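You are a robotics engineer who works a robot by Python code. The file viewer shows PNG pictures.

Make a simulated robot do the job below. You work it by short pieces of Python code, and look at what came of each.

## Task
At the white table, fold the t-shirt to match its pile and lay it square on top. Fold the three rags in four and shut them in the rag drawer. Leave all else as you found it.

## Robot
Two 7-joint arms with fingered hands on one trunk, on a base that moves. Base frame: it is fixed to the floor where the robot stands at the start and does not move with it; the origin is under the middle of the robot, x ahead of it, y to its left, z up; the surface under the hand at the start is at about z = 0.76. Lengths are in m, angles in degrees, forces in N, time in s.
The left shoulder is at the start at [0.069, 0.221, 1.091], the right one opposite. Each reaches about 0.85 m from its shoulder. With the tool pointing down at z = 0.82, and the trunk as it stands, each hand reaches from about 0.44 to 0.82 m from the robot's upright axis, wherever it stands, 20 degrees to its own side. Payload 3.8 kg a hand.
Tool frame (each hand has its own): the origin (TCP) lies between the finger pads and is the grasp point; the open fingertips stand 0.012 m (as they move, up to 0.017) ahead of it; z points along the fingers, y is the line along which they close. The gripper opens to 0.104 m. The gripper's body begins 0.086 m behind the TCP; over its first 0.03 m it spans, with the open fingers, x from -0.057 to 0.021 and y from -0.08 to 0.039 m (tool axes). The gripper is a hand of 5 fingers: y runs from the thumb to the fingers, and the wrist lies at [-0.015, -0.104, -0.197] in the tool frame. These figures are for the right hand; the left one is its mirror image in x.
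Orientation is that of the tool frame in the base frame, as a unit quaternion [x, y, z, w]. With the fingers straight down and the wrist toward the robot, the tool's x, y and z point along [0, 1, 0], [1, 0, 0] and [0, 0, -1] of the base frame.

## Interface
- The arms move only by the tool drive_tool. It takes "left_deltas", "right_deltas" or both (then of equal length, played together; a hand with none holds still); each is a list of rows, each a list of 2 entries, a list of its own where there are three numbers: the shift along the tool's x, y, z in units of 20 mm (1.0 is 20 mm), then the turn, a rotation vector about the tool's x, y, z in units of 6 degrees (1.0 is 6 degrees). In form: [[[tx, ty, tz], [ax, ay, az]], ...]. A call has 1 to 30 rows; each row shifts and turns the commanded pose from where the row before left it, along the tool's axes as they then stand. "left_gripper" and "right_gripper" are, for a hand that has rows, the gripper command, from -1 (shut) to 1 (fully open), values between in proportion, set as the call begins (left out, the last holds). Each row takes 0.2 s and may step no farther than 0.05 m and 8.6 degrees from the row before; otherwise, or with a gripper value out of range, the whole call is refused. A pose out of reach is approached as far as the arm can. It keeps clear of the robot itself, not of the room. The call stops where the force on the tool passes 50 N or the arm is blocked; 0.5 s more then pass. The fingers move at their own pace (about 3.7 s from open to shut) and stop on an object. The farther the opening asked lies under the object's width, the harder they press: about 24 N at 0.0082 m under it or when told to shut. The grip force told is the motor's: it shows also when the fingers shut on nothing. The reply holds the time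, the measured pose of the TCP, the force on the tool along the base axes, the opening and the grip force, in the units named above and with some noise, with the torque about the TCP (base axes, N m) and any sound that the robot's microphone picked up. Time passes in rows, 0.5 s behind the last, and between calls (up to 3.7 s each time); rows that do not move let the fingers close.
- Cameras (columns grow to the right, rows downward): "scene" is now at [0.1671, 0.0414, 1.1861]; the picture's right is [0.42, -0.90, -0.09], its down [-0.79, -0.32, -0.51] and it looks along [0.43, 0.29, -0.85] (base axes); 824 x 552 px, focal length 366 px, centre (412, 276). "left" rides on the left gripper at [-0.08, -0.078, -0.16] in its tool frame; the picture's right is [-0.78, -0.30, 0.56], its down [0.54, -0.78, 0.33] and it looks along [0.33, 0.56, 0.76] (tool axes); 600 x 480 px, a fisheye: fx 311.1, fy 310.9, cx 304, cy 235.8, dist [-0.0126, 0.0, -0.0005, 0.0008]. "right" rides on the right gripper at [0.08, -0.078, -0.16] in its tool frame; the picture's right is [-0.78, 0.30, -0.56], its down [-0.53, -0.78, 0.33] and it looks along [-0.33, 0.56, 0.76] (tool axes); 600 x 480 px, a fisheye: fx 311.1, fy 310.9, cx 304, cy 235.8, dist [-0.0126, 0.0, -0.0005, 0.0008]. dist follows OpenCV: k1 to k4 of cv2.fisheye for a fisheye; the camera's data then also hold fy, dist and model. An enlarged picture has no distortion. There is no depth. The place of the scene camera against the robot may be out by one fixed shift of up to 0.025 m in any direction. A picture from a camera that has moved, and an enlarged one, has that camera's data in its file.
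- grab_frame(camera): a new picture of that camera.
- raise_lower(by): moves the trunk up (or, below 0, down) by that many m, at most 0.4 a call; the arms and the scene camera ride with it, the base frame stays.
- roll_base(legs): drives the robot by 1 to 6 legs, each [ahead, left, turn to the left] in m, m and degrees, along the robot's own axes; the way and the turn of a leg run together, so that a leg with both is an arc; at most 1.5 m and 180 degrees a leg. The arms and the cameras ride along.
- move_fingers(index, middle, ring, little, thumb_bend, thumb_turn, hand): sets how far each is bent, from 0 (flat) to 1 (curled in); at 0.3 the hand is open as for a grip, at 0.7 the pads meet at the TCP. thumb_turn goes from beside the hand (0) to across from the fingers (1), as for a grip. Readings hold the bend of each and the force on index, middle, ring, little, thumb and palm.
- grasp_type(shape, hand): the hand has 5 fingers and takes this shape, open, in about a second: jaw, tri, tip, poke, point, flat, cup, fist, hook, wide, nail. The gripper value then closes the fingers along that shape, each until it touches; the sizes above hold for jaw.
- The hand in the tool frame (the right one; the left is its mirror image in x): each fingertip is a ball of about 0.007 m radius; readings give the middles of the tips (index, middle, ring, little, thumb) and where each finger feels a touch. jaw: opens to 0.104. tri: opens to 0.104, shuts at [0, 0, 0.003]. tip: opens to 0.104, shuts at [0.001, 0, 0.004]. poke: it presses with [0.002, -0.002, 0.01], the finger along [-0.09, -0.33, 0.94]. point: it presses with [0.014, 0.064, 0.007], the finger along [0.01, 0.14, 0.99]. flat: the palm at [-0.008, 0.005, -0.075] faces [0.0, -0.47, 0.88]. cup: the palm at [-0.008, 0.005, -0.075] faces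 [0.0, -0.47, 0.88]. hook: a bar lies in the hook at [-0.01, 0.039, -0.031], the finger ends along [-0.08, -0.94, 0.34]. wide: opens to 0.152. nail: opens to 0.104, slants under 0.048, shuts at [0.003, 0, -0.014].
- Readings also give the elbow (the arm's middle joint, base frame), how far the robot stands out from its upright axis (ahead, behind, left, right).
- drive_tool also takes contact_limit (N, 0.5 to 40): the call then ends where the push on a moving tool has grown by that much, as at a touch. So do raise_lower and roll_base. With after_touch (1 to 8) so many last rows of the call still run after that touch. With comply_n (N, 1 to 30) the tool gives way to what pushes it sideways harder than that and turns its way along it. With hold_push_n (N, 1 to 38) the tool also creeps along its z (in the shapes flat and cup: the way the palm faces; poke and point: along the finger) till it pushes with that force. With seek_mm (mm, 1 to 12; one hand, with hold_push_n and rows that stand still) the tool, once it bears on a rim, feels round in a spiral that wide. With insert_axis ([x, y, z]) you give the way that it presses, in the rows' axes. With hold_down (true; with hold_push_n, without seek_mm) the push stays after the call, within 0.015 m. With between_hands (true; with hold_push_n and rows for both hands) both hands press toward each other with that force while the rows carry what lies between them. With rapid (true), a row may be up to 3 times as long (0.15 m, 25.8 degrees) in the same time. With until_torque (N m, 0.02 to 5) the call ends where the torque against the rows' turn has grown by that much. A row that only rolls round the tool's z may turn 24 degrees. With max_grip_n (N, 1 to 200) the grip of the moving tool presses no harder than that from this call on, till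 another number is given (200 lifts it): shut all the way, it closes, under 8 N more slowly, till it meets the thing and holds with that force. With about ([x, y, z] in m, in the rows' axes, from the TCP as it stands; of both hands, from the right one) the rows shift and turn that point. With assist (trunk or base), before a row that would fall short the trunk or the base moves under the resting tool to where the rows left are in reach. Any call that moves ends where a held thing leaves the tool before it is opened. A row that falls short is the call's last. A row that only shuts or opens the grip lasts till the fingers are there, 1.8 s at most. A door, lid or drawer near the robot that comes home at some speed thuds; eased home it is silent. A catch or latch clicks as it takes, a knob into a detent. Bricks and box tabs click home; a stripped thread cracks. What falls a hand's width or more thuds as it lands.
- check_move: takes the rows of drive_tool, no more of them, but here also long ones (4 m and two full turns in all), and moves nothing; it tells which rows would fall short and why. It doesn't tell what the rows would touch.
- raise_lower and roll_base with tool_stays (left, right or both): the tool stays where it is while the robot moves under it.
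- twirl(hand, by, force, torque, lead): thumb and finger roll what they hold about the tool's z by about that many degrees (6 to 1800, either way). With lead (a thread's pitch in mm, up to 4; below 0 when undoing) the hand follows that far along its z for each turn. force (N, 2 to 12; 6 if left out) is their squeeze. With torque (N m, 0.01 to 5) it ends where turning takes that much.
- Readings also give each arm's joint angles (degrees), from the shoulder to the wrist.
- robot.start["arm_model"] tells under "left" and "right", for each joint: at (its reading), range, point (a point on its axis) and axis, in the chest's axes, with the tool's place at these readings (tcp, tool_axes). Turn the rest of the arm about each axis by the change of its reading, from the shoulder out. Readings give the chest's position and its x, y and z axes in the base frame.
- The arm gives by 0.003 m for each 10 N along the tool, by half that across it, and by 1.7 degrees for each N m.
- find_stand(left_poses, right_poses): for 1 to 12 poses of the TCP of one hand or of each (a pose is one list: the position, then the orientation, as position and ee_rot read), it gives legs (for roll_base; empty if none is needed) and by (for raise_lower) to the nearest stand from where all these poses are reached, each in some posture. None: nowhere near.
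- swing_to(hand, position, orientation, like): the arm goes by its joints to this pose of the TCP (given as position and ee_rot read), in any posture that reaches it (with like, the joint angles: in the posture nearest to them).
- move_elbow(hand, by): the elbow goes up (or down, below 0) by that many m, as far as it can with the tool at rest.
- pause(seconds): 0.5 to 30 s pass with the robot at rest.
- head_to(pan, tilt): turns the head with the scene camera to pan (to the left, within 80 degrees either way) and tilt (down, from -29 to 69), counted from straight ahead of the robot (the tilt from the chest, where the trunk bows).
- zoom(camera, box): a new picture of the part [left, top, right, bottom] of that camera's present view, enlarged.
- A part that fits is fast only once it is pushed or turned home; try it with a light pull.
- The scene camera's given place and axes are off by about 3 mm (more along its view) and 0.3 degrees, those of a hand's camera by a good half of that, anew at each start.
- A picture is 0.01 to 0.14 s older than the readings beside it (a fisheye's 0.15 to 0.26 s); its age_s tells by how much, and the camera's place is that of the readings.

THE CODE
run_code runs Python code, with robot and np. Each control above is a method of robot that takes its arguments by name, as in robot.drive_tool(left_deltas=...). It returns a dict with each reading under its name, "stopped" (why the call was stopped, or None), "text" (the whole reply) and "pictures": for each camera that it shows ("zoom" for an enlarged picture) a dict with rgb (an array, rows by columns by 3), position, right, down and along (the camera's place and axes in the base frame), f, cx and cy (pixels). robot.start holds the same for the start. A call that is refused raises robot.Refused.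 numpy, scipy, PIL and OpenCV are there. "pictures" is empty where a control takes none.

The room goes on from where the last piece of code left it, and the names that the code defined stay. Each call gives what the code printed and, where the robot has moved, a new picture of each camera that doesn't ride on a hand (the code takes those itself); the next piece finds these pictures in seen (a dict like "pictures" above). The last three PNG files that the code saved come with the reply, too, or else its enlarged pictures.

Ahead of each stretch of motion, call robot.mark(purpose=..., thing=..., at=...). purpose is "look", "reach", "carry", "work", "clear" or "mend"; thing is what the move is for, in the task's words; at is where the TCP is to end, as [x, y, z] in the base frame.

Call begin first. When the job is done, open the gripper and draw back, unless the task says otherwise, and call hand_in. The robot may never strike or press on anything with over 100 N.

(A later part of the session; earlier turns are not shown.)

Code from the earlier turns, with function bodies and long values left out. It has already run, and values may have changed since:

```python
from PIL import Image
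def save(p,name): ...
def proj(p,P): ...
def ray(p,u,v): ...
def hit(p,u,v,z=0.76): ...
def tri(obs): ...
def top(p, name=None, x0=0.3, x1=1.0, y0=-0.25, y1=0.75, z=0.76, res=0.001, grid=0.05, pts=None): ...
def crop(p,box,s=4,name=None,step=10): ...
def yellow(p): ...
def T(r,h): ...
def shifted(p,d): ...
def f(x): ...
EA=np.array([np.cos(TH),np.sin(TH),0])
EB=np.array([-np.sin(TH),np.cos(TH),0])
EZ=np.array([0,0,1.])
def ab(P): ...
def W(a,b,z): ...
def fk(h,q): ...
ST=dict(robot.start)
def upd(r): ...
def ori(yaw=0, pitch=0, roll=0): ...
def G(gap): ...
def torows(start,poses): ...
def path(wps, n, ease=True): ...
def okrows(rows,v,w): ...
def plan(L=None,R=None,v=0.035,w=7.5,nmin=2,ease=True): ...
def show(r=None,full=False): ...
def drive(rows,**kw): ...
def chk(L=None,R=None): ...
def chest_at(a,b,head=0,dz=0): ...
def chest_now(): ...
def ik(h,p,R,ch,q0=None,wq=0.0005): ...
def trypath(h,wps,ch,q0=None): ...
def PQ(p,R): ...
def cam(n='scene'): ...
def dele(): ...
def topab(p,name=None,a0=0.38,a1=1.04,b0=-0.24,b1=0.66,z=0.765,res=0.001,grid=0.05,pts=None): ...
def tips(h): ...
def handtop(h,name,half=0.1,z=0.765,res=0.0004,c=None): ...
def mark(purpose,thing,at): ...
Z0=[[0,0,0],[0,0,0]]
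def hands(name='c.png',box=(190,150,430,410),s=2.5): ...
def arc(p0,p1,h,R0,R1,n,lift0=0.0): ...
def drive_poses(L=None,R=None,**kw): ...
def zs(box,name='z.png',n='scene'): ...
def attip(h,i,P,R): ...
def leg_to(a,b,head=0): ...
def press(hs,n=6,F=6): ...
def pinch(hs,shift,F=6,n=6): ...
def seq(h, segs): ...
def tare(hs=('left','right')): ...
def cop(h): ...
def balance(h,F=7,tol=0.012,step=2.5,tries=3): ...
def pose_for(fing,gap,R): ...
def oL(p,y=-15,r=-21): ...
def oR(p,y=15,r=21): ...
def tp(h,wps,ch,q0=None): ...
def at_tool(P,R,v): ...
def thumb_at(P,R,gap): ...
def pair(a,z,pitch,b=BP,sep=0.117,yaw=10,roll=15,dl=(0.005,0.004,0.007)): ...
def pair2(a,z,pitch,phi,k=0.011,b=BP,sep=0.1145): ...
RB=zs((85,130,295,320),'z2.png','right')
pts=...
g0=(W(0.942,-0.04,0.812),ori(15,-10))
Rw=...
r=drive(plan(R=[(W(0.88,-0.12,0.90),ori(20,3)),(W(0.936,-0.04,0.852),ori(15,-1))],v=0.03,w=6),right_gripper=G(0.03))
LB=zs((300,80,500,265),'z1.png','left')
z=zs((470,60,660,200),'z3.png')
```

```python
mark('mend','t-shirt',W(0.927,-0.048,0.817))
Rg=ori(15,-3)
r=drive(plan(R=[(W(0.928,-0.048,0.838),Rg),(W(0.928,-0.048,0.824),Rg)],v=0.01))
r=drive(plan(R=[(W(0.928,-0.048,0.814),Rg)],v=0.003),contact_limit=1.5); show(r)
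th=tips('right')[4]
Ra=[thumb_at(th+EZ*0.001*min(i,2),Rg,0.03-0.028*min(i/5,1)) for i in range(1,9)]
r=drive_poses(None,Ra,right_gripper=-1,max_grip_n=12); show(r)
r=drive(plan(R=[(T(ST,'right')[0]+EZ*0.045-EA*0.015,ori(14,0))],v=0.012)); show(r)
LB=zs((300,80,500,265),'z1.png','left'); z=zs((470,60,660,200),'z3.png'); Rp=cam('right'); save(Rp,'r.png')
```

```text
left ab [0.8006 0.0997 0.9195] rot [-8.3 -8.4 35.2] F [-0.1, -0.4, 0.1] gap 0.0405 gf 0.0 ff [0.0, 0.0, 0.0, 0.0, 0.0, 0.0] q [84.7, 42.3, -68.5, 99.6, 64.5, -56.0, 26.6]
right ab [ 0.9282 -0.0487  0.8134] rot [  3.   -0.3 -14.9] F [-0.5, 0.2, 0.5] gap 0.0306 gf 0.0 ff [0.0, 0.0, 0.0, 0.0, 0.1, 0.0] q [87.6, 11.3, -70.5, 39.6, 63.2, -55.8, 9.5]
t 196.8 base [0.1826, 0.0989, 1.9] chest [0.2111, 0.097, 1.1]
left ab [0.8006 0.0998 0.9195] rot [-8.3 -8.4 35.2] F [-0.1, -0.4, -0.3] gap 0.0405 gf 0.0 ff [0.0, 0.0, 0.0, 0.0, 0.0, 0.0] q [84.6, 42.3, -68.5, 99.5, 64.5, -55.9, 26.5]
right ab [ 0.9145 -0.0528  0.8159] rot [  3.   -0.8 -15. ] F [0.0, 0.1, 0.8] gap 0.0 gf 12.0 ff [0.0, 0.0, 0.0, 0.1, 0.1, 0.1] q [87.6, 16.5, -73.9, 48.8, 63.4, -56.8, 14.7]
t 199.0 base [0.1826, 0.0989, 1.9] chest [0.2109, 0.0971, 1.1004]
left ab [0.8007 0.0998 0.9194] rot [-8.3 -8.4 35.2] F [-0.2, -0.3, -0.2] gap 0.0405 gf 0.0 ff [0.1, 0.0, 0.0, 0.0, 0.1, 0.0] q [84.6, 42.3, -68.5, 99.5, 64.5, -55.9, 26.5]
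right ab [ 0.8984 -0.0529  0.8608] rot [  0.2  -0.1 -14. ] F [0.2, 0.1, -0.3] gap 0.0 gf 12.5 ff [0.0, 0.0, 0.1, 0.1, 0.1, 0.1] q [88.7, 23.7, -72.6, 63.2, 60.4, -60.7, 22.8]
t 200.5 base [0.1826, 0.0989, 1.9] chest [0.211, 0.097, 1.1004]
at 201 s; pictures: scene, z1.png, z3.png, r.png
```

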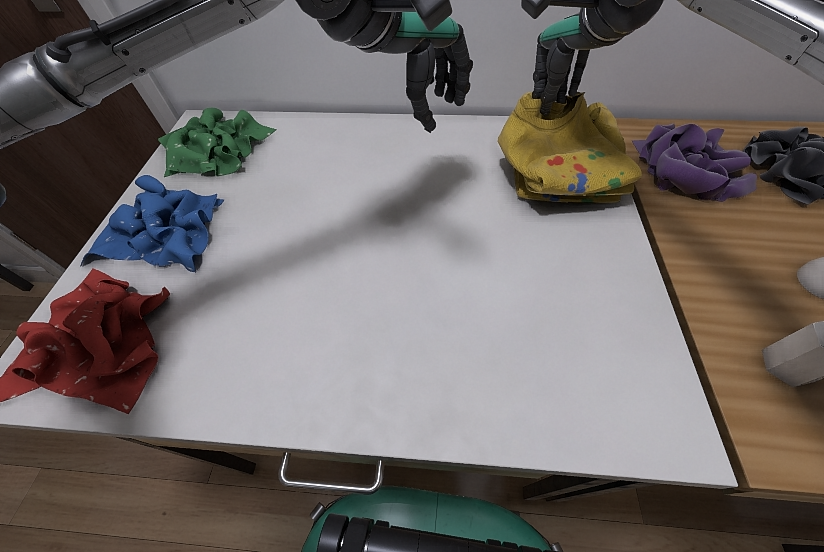

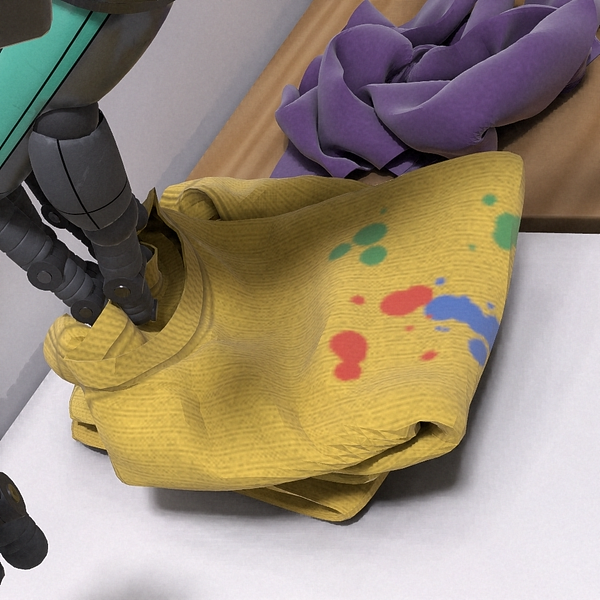

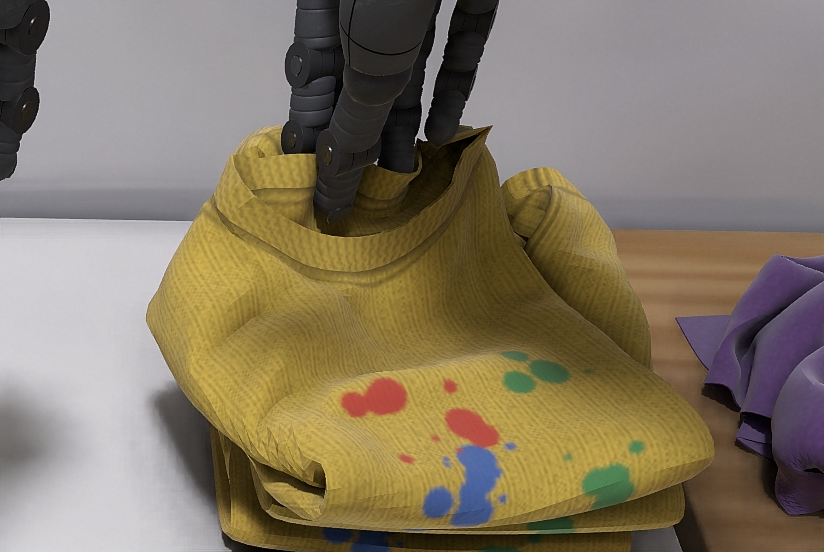

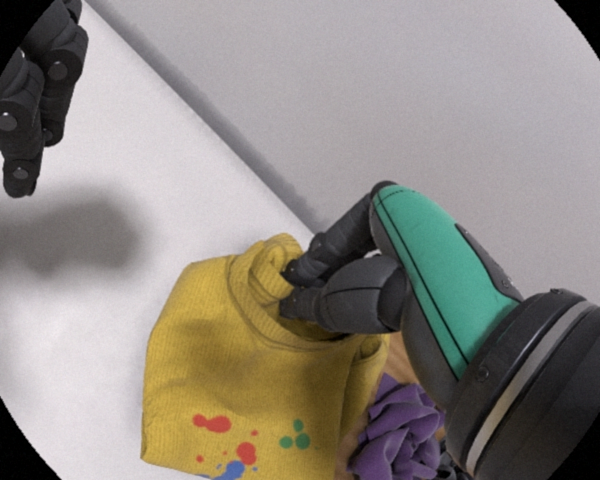

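```python
Rw=[(W(0.85,-0.075,0.915),ori(10,3)),(W(0.78,-0.10,0.935),ori(5,6)),(W(0.70,-0.11,0.895),ori(2,8)),(W(0.655,-0.11,0.82),ori(0,8))]
c=chk(None,Rw)
mark('mend','t-shirt',Rw[-1][0])
r=drive(plan(R=Rw,v=0.02)); show(r)
LB=cam('left'); save(LB,'l.png'); z=zs((470,80,720,320),'z3.png'); Rp=cam('right'); save(Rp,'r.png')
```

```text
every row is in reach
right fingertips at the last pose, as now bent (base frame): [[0.667, -0.044, 0.816], [0.67, -0.063, 0.815], [0.665, -0.08, 0.819], [0.667, -0.095, 0.832], [0.656, -0.054, 0.814]]
left ab [0.8006 0.0997 0.9196] rot [-8.3 -8.4 35.2] F [0.1, -0.4, -0.1] gap 0.0405 gf 0.1 ff [0.0, 0.0, 0.0, 0.1, 0.0, 0.0] q [84.8, 42.3, -68.4, 99.6, 64.5, -56.1, 26.6]
right ab [ 0.6558 -0.1105  0.8195] rot [-8.2  0.2 -0.4] F [-0.1, 0.4, -0.1] gap 0.0 gf 12.5 ff [0.1, 0.1, 0.0, 0.1, 0.0, 0.1] q [72.7, 67.2, -78.7, 135.1, 28.2, -69.3, 73.3]
t 205.7 base [0.1826, 0.0989, 1.9] chest [0.2113, 0.0968, 1.0993]
at 206 s; pictures: scene, l.png, z3.png, r.png
```

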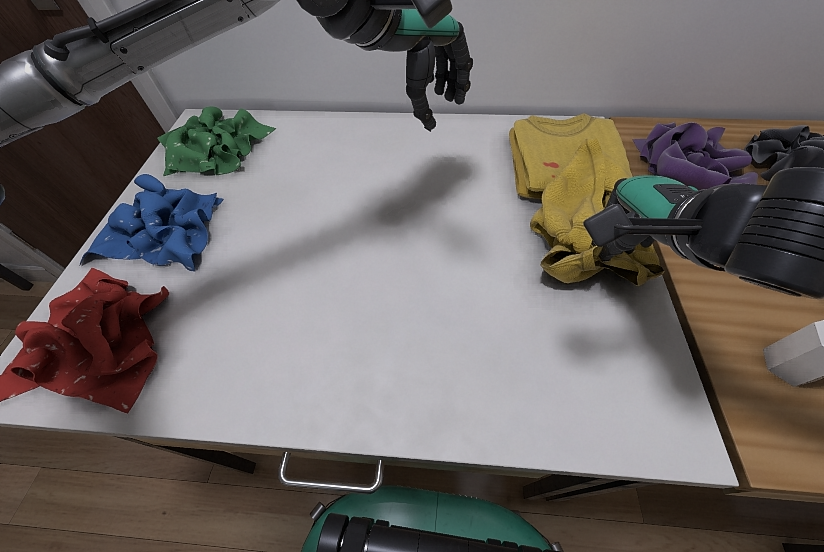

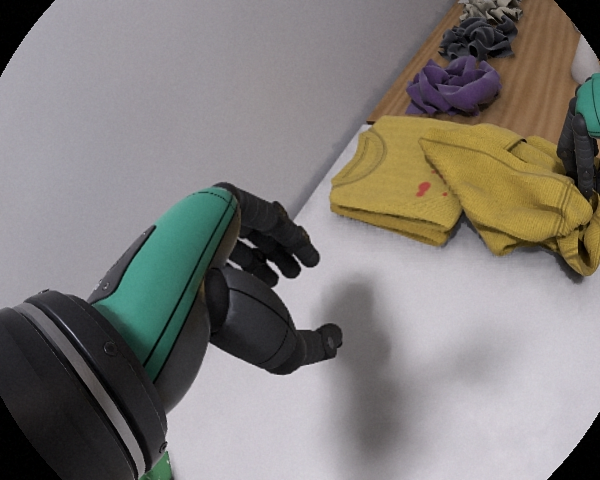

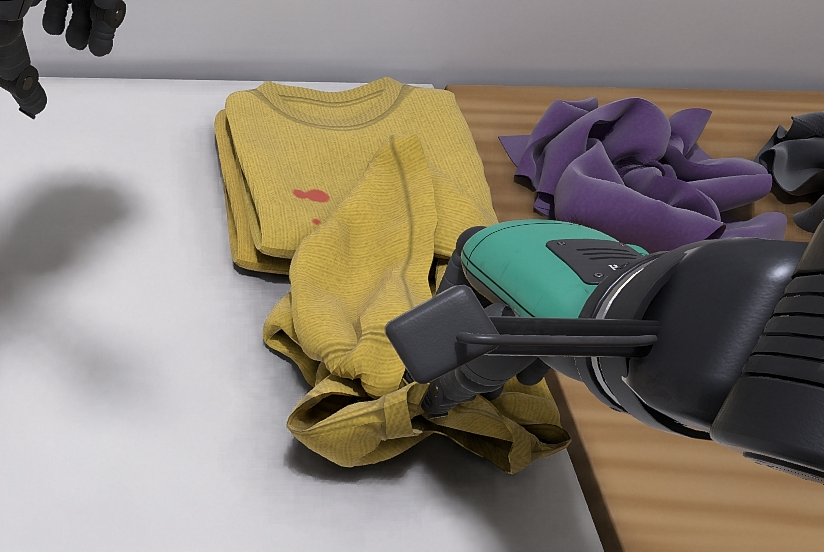

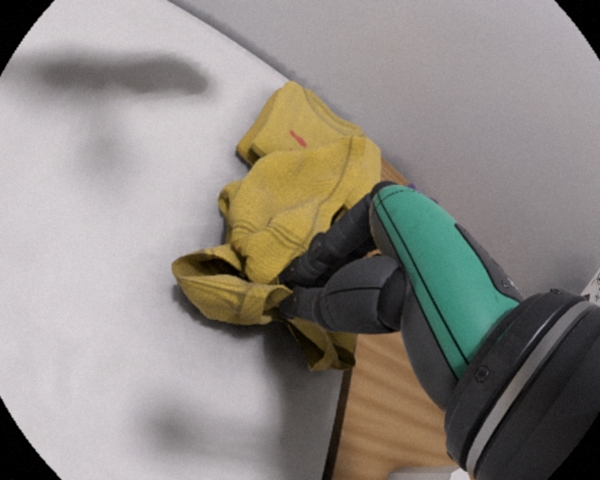

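```python
Rw=[(W(0.68,-0.09,0.93),ori(5,8)),(W(0.70,0.0,1.03),ori(10,10)),(W(0.70,0.10,1.04),ori(15,12))]
Lw=[(W(0.78,0.2,0.96),ori(-38,10,-3)),(W(0.74,0.30,0.98),ori(-40,10,0)),(W(0.72,0.36,0.98),ori(-45,10,0))]
c=chk(Lw,Rw)
mark('mend','t-shirt',Rw[-1][0])
r=drive(plan(L=Lw,R=Rw,v=0.025)); r=upd(robot.pause(seconds=1.0)); show(r)
LB=cam('left'); Rp=cam('right'); Image.fromarray(np.hstack([LB['rgb'],Rp['rgb']]).astype(np.uint8)).save('c.png'); z=zs((260,0,640,330),'z3.png')
```

```text
every row is in reach
left fingertips at the last pose, as now bent (base frame): [[0.704, 0.399, 0.981], [0.715, 0.412, 0.981], [0.726, 0.425, 0.986], [0.734, 0.436, 0.998], [0.666, 0.439, 0.973]]
right fingertips at the last pose, as now bent (base frame): [[0.692, 0.17, 1.037], [0.7, 0.153, 1.036], [0.699, 0.134, 1.039], [0.704, 0.12, 1.052], [0.685, 0.157, 1.034]]
left ab [0.7205 0.3599 0.9807] rot [-9.4 -3.8 45.3] F [0.1, -0.3, -0.1] gap 0.0405 gf 0.2 ff [0.0, 0.0, 0.1, 0.0, 0.1, 0.0] q [78.7, 85.8, -54.9, 109.3, 108.7, -57.6, -22.2]
right ab [0.7016 0.1002 1.0396] rot [-12.    1.4 -14.6] F [-0.1, 0.7, -0.9] gap 0.0 gf 12.1 ff [0.0, 0.0, 0.1, 0.1, 0.1, 0.0] q [102.2, 24.8, -69.9, 112.8, 52.5, -89.0, 64.1]
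t 211.5 base [0.1826, 0.0989, 1.9] chest [0.2112, 0.097, 1.0995]
at 212 s; pictures: scene, c.png, z3.png
```

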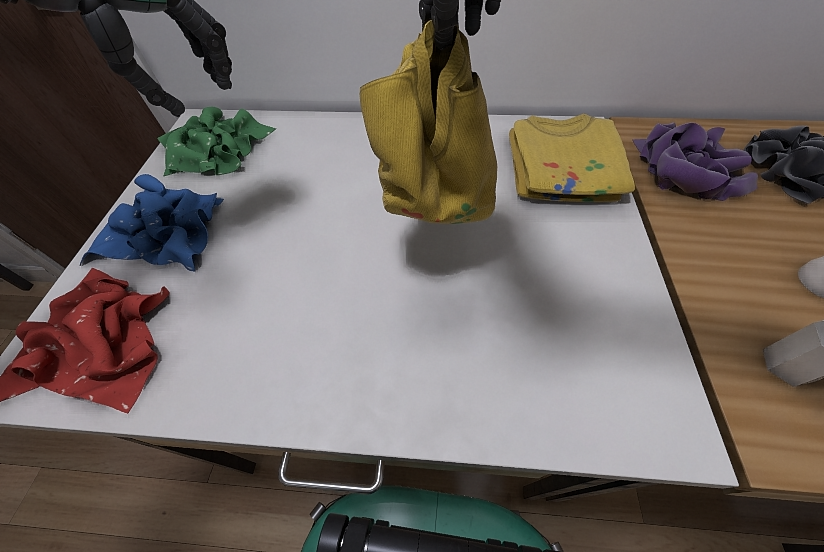

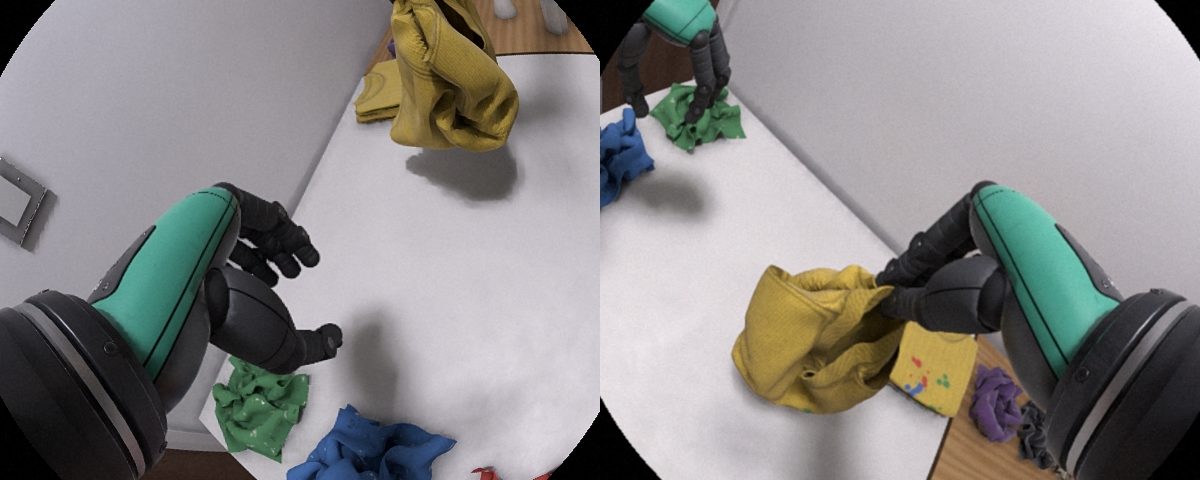

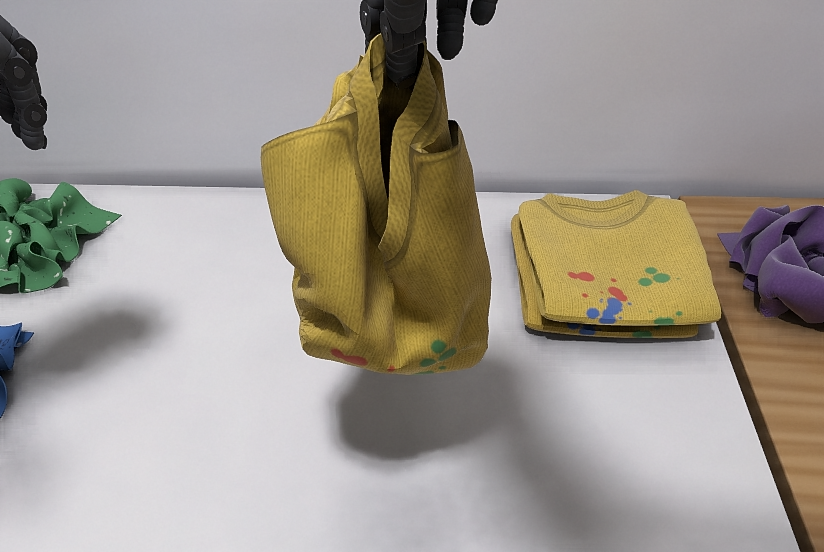

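```python
RB=zs((110,230,330,430),'z2.png','right'); LB=zs((360,0,540,160),'z1.png','left')
print(tri([(z,262,147),(Rp,170,266)]),tri([(z,352,112),(Rp,228,284)]))
print(np.round(ab(tri([(z,262,147),(Rp,170,266)])[0]),3))
```

```text
(array([0.65599075, 0.22855828, 1.00736501]), array([0.0003, 0.0003])) (array([0.67708662, 0.18951187, 1.0152771 ]), array([0.0059, 0.0059]))
[0.673 0.171 1.007]
at 212 s; pictures: z2.png, z1.png
```

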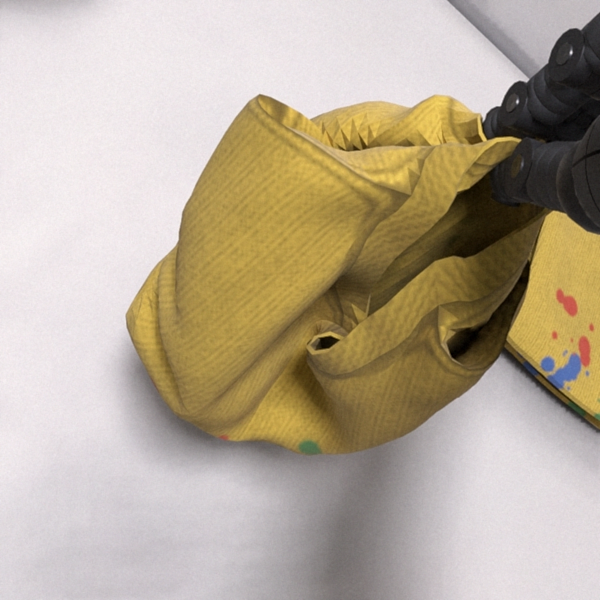

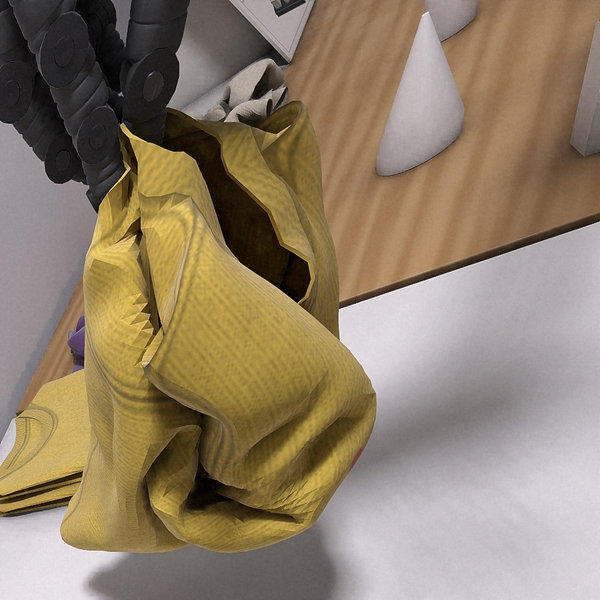

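```python
Rs=ori(12,0,-62); zt=Rs.apply([0,0,1]); tgt=W(0.683,0.163,0.996)
Lw=[(W(0.68,0.30,1.01),ori(-15,5,-35)),(tgt-zt*0.045,Rs)]
c=chk(Lw+[(tgt,Rs)]); print(tp('left',Lw,chest_now()))
mark('mend','t-shirt',tgt)
r=drive(plan(L=Lw,v=0.025),left_gripper=G(0.034)); show(r)
LB=zs((200,130,480,400),'z1.png','left'); Rp=cam('right'); RB=zs((60,200,330,430),'z2.png','right'); z=zs((280,0,520,220),'z3.png')
```

```text
every row is in reach
left fingertips at the last pose, as now bent (base frame): [[0.695, 0.224, 0.999], [0.693, 0.232, 0.984], [0.69, 0.243, 0.97], [0.686, 0.26, 0.964], [0.641, 0.211, 0.994]]
['0/118', '0/139']
left ab [0.6752 0.2021 1.0169] rot [ -6.7 -61.5 -10.4] F [0.6, 0.1, 0.6] gap 0.0331 gf 0.1 ff [0.1, 0.1, 0.0, 0.0, 0.0, 0.0] q [69.4, 93.5, -56.9, 139.5, 63.0, -24.1, 102.9]
right ab [0.7017 0.1002 1.0396] rot [-12.    1.4 -14.6] F [-0.1, 0.7, -1.0] gap 0.0 gf 11.9 ff [0.0, 0.1, 0.1, 0.1, 0.1, 0.0] q [102.2, 24.8, -69.9, 112.8, 52.5, -89.1, 64.1]
t 215.4 base [0.1826, 0.0989, 1.9] chest [0.2113, 0.0969, 1.0995]
at 215 s; pictures: scene, z1.png, z2.png, z3.png
```

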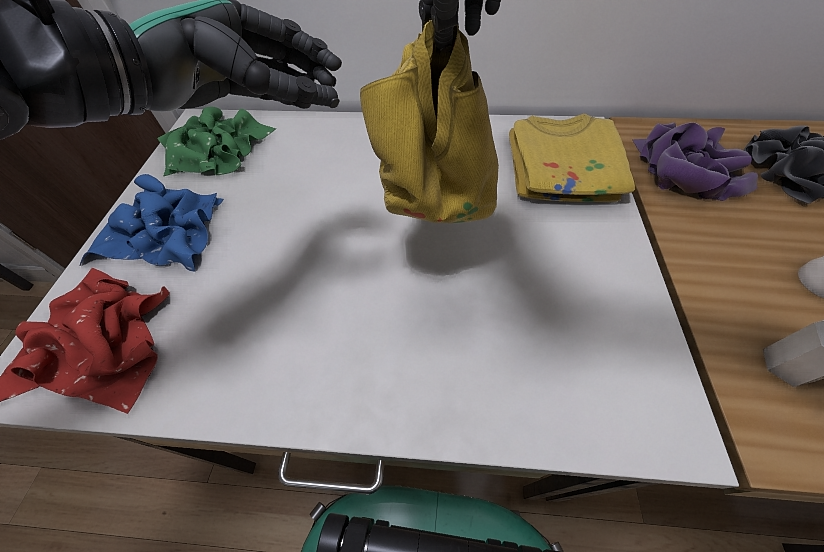

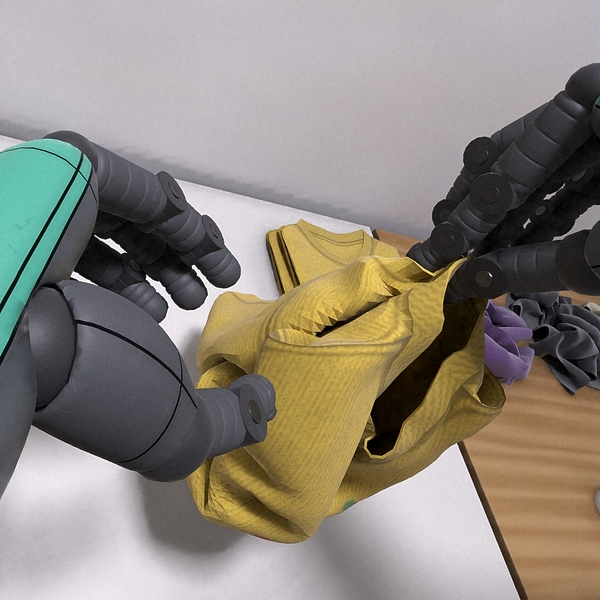

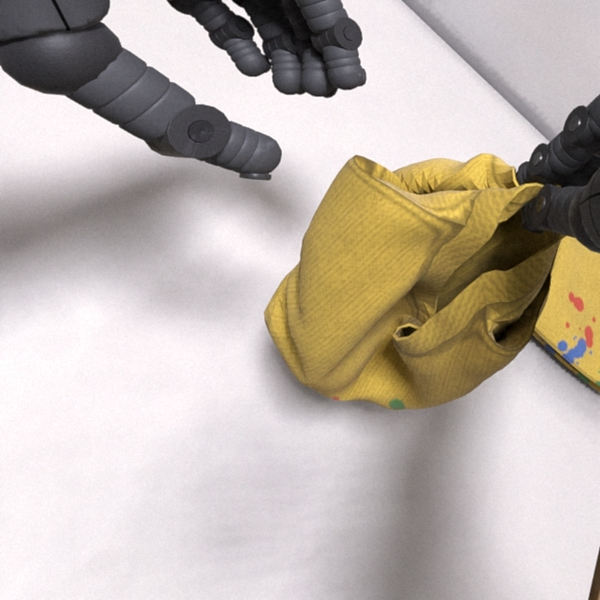

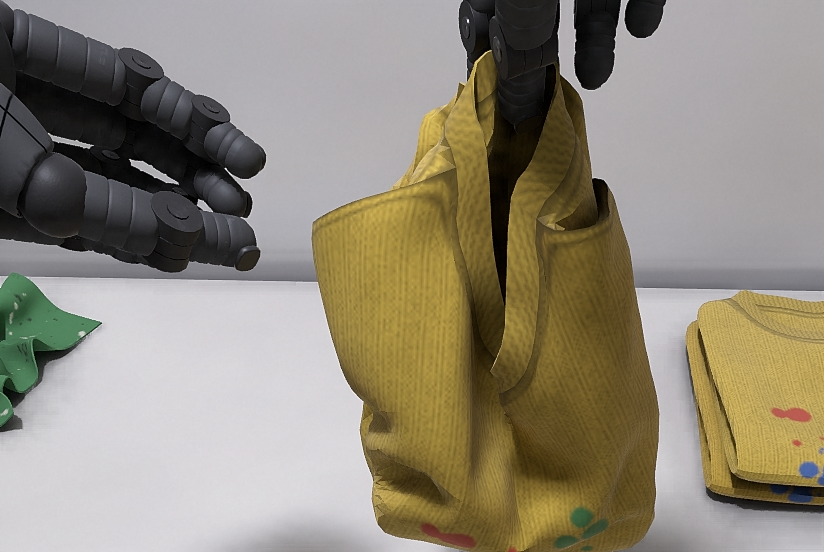

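```python
Xc,e=tri([(z,313,223),(RB,355,157)]); Xt,e2=tri([(z,232,242),(RB,258,153)]); Xp,e3=tri([(z,455,172),(RB,462,228)])
off=tips('left')[4]-Xt; print(ab(Xc),e,ab(Xt),e2,ab(off),ab(Xp),e3, proj(LB,Xc+off))
u=(Xp-Xc)/np.linalg.norm(Xp-Xc)
tgt=Xc+off+u*0.013-EZ*0.018+EA*0.002
print(ab(tgt),ab(u))
```

```text
[0.67506436 0.17042164 1.00560816] [0.0007 0.0007] [0.64781623 0.19222829 1.01365108] [0.0007 0.0007] [0.00363462 0.00228251 0.00158299] [0.67099946 0.11973659 1.02570111] [0. 0.] [273.64955833 344.84559481]
[0.67973245 0.16065257 0.99396873] [-0.07434828 -0.92704457  0.36750604]
at 215 s; pictures: none, as the robot has not moved
```

```python
mark('mend','t-shirt',tgt)
Rs=ori(8,0,-62)
r=drive(plan(L=[(tgt-Rs.apply([0,0,0.02]),Rs),(tgt,Rs)],v=0.01))
r=drive(dict(left_deltas=[Z0]),left_gripper=-1,max_grip_n=10); r=upd(robot.pause(seconds=0.5)); show(r)
LB=zs((200,130,480,400),'z1.png','left'); RB=zs((60,200,330,430),'z2.png','right')
```

```text
left ab [0.6802 0.1611 0.9937] rot [ -4.4 -62.   -7.7] F [0.3, 0.1, 0.6] gap 0.0 gf 9.9 ff [0.0, 0.0, 0.0, 0.1, 0.1, 0.0] q [72.2, 83.7, -63.6, 137.3, 53.5, -26.5, 107.5]
right ab [0.7016 0.1002 1.0396] rot [-12.    1.4 -14.6] F [0.0, 0.6, -0.9] gap 0.0 gf 12.1 ff [0.0, 0.0, 0.0, 0.1, 0.1, 0.0] q [102.1, 24.9, -69.9, 112.8, 52.5, -89.0, 64.1]
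t 219.7 base [0.1826, 0.0989, 1.9] chest [0.2107, 0.0972, 1.0999]
at 220 s; pictures: scene, z1.png, z2.png
```

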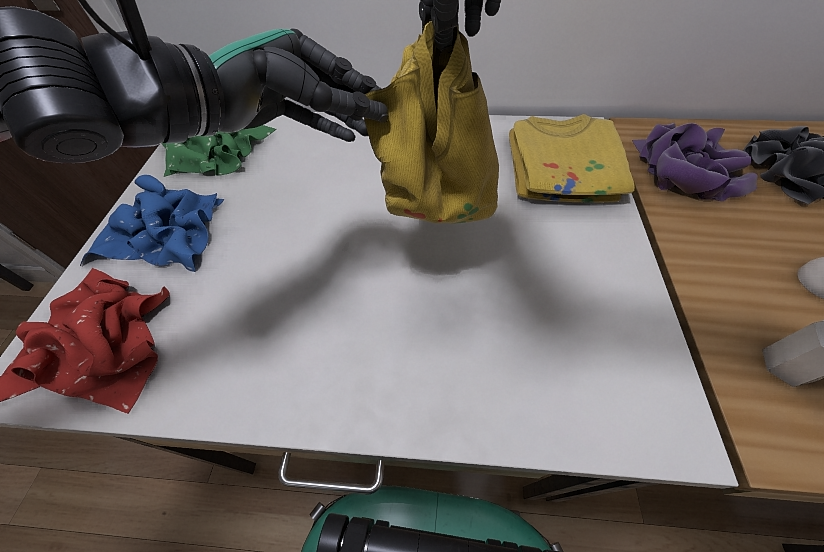

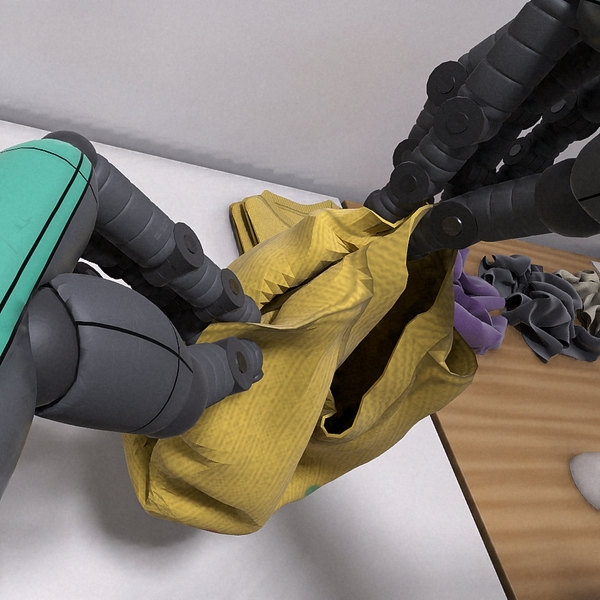

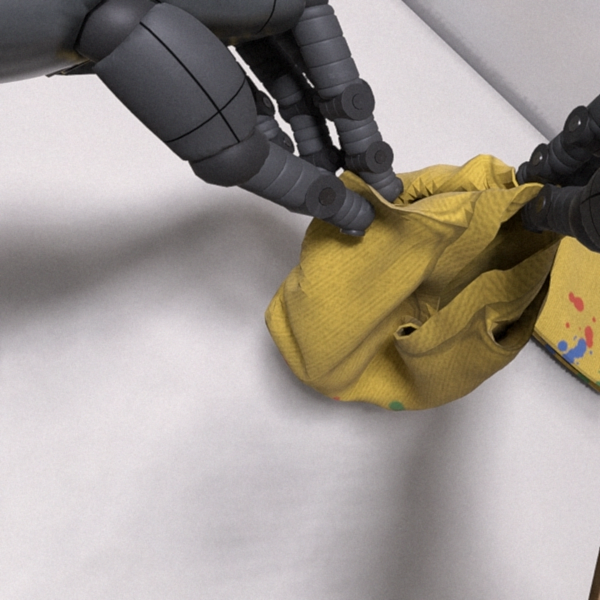

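```python
mark('mend','t-shirt',W(0.72,0.20,1.17))
r=drive(dict(right_deltas=[Z0]*5),right_gripper=G(0.045))
Rw=[(W(0.70,0.085,1.075),ori(15,12)),(W(0.70,0.0,1.09),ori(15,15,10)),(W(0.70,-0.07,1.07),ori(20,15,25))]
Lw=[(W(0.682,0.166,1.0),Rs),(W(0.70,0.19,1.08),ori(5,5,-58)),(W(0.72,0.20,1.17),ori(0,10,-55))]
c=chk(Lw,Rw)
r=drive(plan(L=Lw,R=Rw,v=0.025))
r=upd(robot.head_to(pan=6,tilt=25)); r=upd(robot.pause(seconds=1.0)); show(r)
LB=cam('left'); Rp=cam('right'); Image.fromarray(np.hstack([LB['rgb'],Rp['rgb']]).astype(np.uint8)).save('c.png'); z=zs((160,0,560,400),'z3.png')
```

```text
every row is in reach
left fingertips at the last pose, as now bent (base frame): [[0.704, 0.255, 1.173], [0.706, 0.265, 1.159], [0.702, 0.278, 1.147], [0.703, 0.296, 1.142], [0.69, 0.257, 1.165]]
right fingertips at the last pose, as now bent (base frame): [[0.726, 0.009, 1.077], [0.734, -0.004, 1.07], [0.743, -0.018, 1.066], [0.752, -0.035, 1.071], [0.677, -0.02, 1.06]]
left ab [0.7201 0.2    1.1699] rot [ -9.  -54.8   5. ] F [0.6, -0.1, 0.0] gap 0.0 gf 9.3 ff [0.0, 0.1, 0.1, 0.0, 0.0, 0.0] q [92.0, 74.3, -50.5, 117.3, 97.4, -48.2, 64.0]
right ab [ 0.7005 -0.0705  1.0698] rot [-10.3  27.2 -23.1] F [0.7, 0.6, -0.1] gap 0.0452 gf 0.0 ff [0.0, 0.0, 0.0, 0.0, 0.0, 0.1] q [80.0, 63.4, -44.2, 116.8, 89.9, -60.4, 32.3]
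t 227.7 base [0.1826, 0.0989, 1.9] chest [0.2106, 0.0971, 1.1001]
at 228 s; pictures: scene, c.png, z3.png
```

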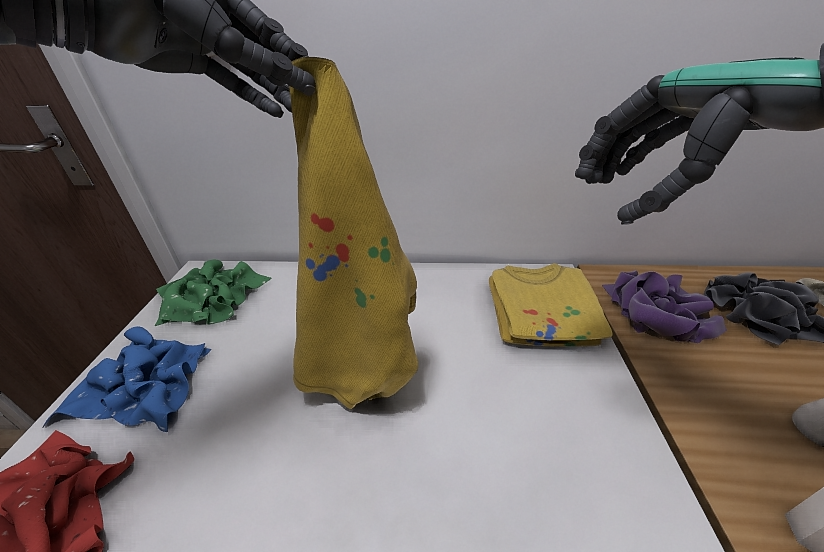

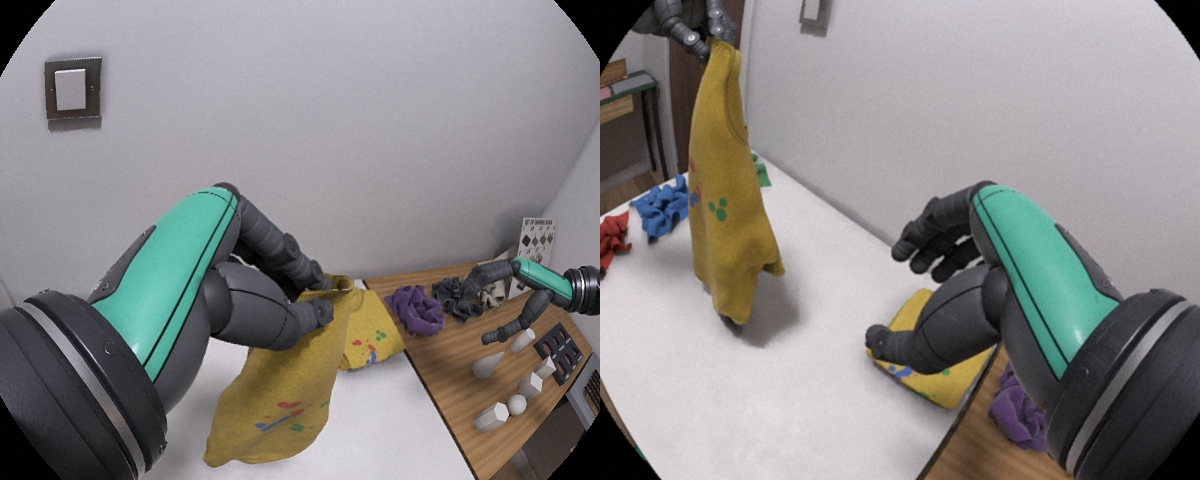

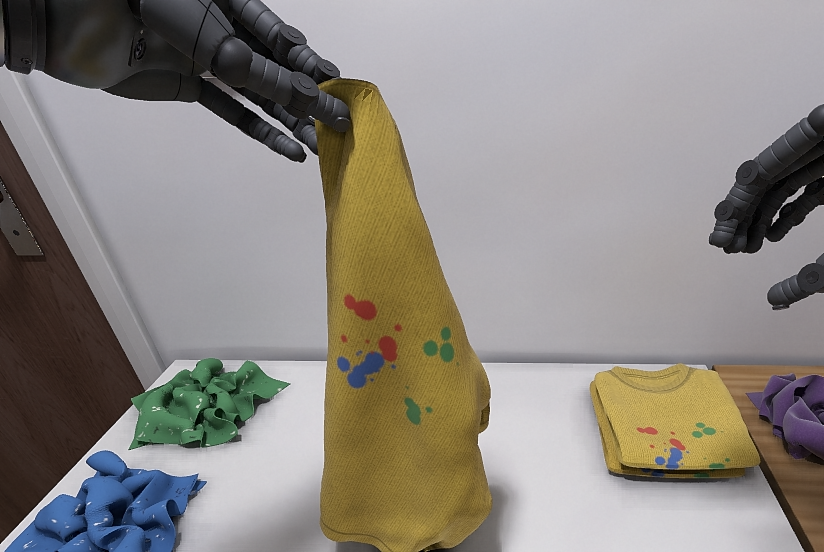

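```python
RB=zs((50,90,250,340),'z2.png','right'); z=zs((280,160,480,420),'z3.png')
```

```text
at 228 s; pictures: z2.png, z3.png
```

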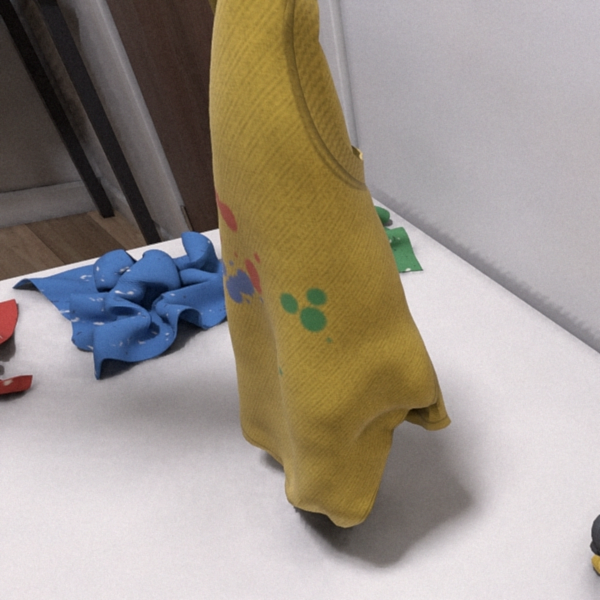

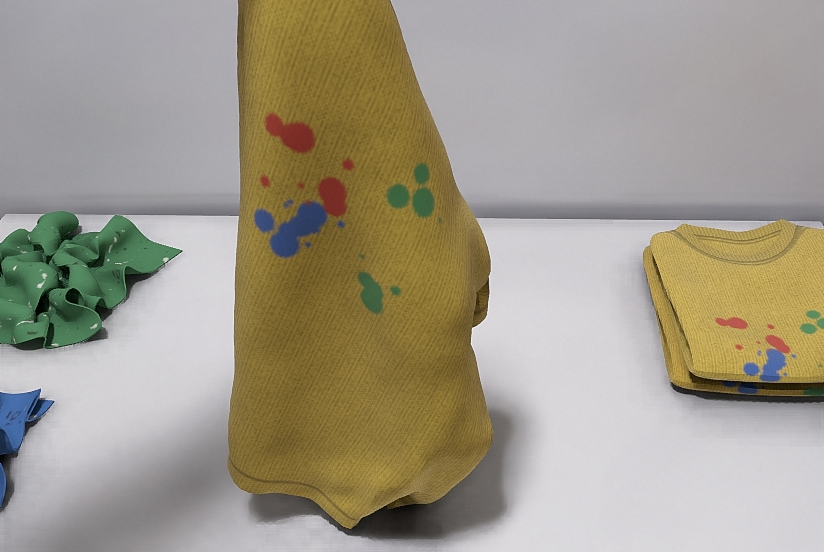

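```python
Lw=[(W(0.82,0.16,1.205),ori(-5,20,-45)),(W(0.895,0.135,1.19),ori(-15,25,-35)),(W(0.84,0.165,1.12),ori(-22,25,-28)),(W(0.74,0.22,1.0),ori(-25,20,-22)),(W(0.64,0.275,0.89),ori(-28,12,-16)),(W(0.575,0.31,0.825),ori(-30,5,-12))]
c=chk(Lw); print(tp('left',Lw,chest_now()))
q=ST['left_joint angles']
for P,R in Lw:
    q,e,el=ik('left',P,R,chest_now(),q); print(np.round(ab(el),2),end='')
if 'every row' in c['text']:
    mark('mend','t-shirt',Lw[-1][0])
    r=drive(plan(L=Lw,v=0.03))
    r=upd(robot.head_to(pan=6,tilt=46)); show(r); print(ab(ST['left_elbow']))
    LB=cam('left'); Rp=cam('right'); Image.fromarray(np.hstack([LB['rgb'],Rp['rgb']]).astype(np.uint8)).save('c.png'); z=zs((160,60,560,400),'z3.png')
```

```text
every row is in reach
left fingertips at the last pose, as now bent (base frame): [[0.547, 0.35, 0.822], [0.554, 0.365, 0.819], [0.557, 0.382, 0.818], [0.565, 0.398, 0.827], [0.536, 0.361, 0.82]]
['0/93', '0/70', '0/90', '0/117', '0/133', '0/139']
[0.48 0.5  1.11][0.53 0.44 1.12][0.48 0.5  1.08][0.38 0.57 1.07][0.28 0.59 1.1 ][0.24 0.59 1.12]left ab [0.5745 0.3085 0.8247] rot [ -1.9 -13.1  30.5] F [0.7, -0.1, 0.2] gap 0.0 gf 10.3 ff [0.0, 0.0, 0.1, 0.1, 0.0, 0.0] q [63.3, 106.6, -75.0, 139.4, 87.3, -24.4, 7.1]
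right ab [ 0.7004 -0.0705  1.0698] rot [-10.3  27.2 -23.1] F [0.6, 0.7, 0.2] gap 0.0452 gf 0.2 ff [0.0, 0.0, 0.0, 0.0, 0.1, 0.0] q [79.9, 63.4, -44.3, 116.8, 89.9, -60.4, 32.3]
t 237.2 base [0.1826, 0.0989, 1.9] chest [0.2107, 0.0971, 1.1007]
[0.24608687 0.58688539 1.1339    ]
at 237 s; pictures: scene, c.png, z3.png
```

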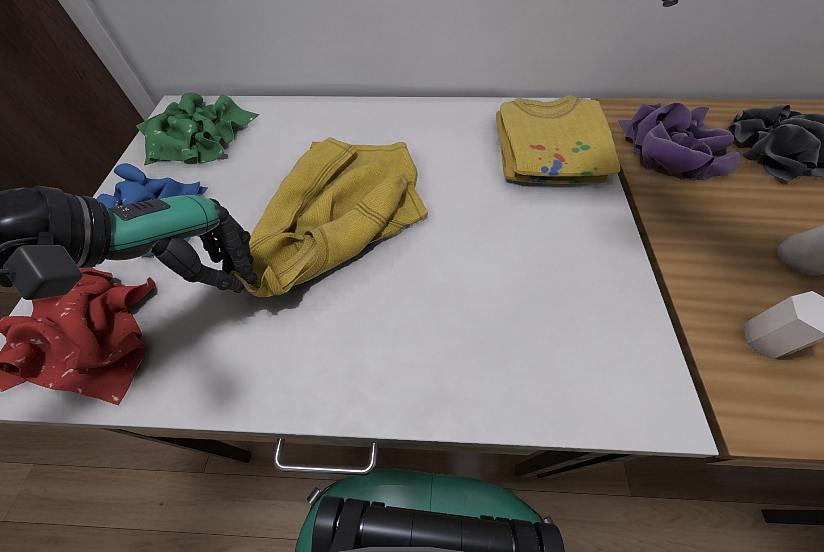

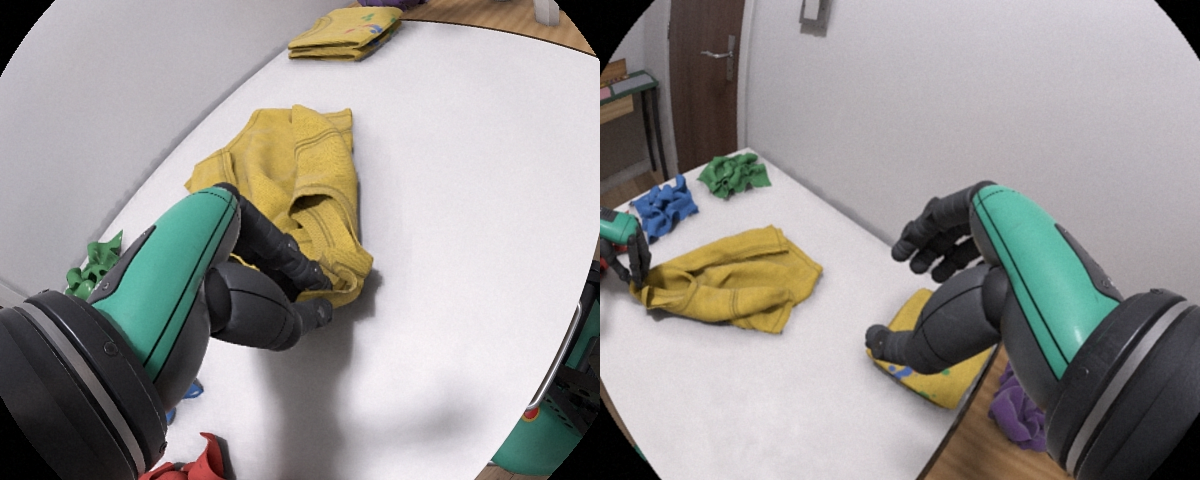

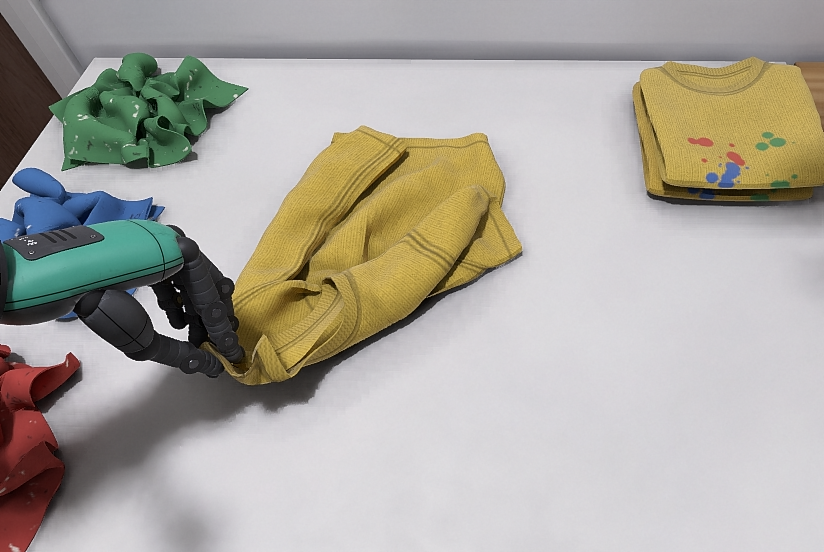

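```python
z=zs((230,120,450,310),'z3.png'); LB=zs((230,90,390,310),'z1.png','left'); RB=zs((20,200,240,350),'z2.png','right')
```

```text
at 237 s; pictures: z3.png, z1.png, z2.png
```

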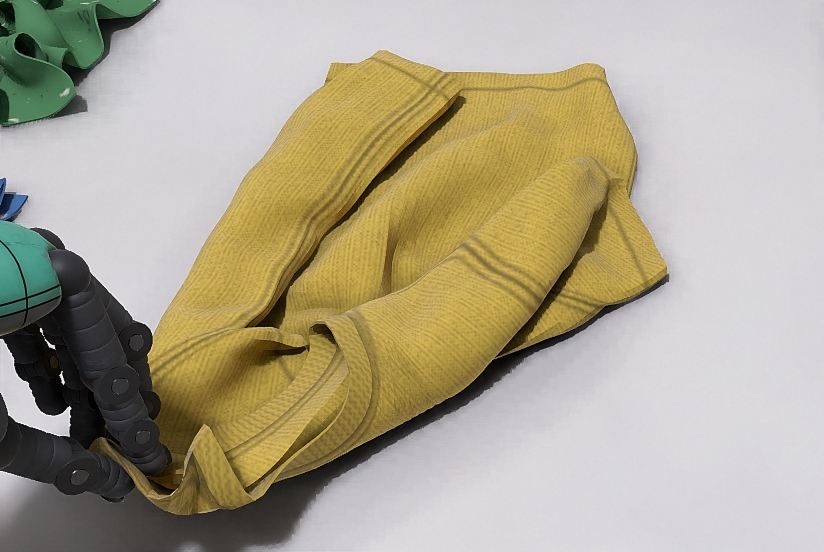

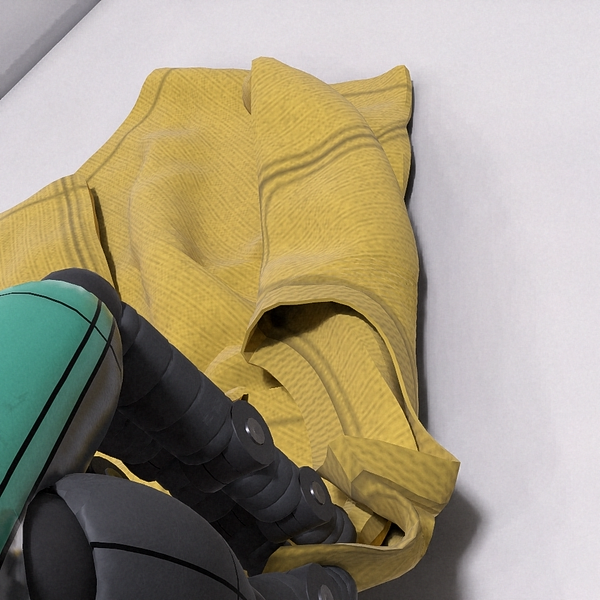

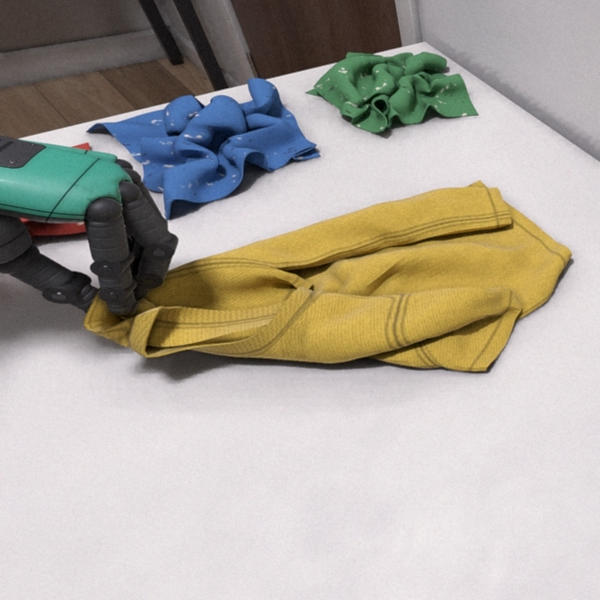

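```python
pts=dict(arm=[(z,466,239),(LB,260,182),(RB,405,294)],colP=[(z,312,324),(LB,243,353),(RB,310,286)],tip=[(z,600,163),(LB,256,58),(RB,512,291)],cuffin=[(z,667,272),(LB,407,66),(RB,489,372)],seammid=[(z,535,300),(LB,372,135),(RB,400,345)],hemLc=[(z,463,88),(LB,85,175),(RB,512,222)],hemRc=[(z,597,64),(LB,156,69),(RB,571,251)])
XX={}
for nm,o in pts.items():
    X,e=tri(o); XX[nm]=X; print(nm,np.round(ab(X),4),e)
```

```text
arm [0.7159 0.1938 0.7959] [0.0015 0.004  0.0045]
colP [0.6678 0.2607 0.788 ] [0.001  0.0026 0.0034]
tip [0.7813 0.1311 0.7929] [0.0039 0.005  0.0015]
cuffin [0.7246 0.0929 0.7674] [0.0013 0.0048 0.0053]
seammid [0.6848 0.1553 0.7913] [0.0014 0.0053 0.0049]
hemLc [0.8527 0.2151 0.7776] [0.0008 0.0043 0.0035]
hemRc [0.8705 0.1385 0.7802] [0.0003 0.0047 0.005 ]
at 237 s; pictures: none, as the robot has not moved
```

```python
nrm=0.754*EA+0.657*EB
Rg=ori(41,-14)
thP=XX['arm']-nrm*0.027; thP[2]=0.796
g0=thumb_at(thP,Rg,0.03)
Rw=[(W(0.70,0.05,0.96),ori(30,0,10)),(g0[0]+EZ*0.04,Rg)]
c=chk(None,Rw+[g0])
mark('mend','t-shirt',g0[0])
r=drive(plan(R=Rw,v=0.035),right_gripper=G(0.03)); show(r)
Rp=handtop('right','a.png',z=0.793,half=0.10); LB=zs((230,60,420,310),'z1.png','left'); z=zs((230,100,480,310),'z3.png')
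```

```text
every row is in reach
right fingertips at the last pose, as now bent (base frame): [[0.706, 0.276, 0.783], [0.718, 0.264, 0.783], [0.732, 0.254, 0.787], [0.746, 0.247, 0.798], [0.671, 0.231, 0.799]]
left ab [0.5744 0.3088 0.8247] rot [ -1.9 -13.1  30.5] F [0.7, -0.1, 0.2] gap 0.0 gf 9.8 ff [0.0, 0.0, 0.0, 0.0, 0.0, 0.0] q [63.4, 106.9, -74.8, 139.6, 87.6, -24.6, 7.0]
right ab [0.711  0.1915 0.8336] rot [ 13.8  -5.  -40.6] F [-0.1, -0.8, 0.1] gap 0.0291 gf 0.2 ff [0.1, 0.0, 0.0, 0.0, 0.0, 0.0] q [88.0, 3.2, -79.6, 76.2, 63.9, -75.4, 27.9]
t 240.3 base [0.1826, 0.0989, 1.9] chest [0.2112, 0.0977, 1.0992]
at 240 s; pictures: scene, a.png, z1.png, z3.png
```

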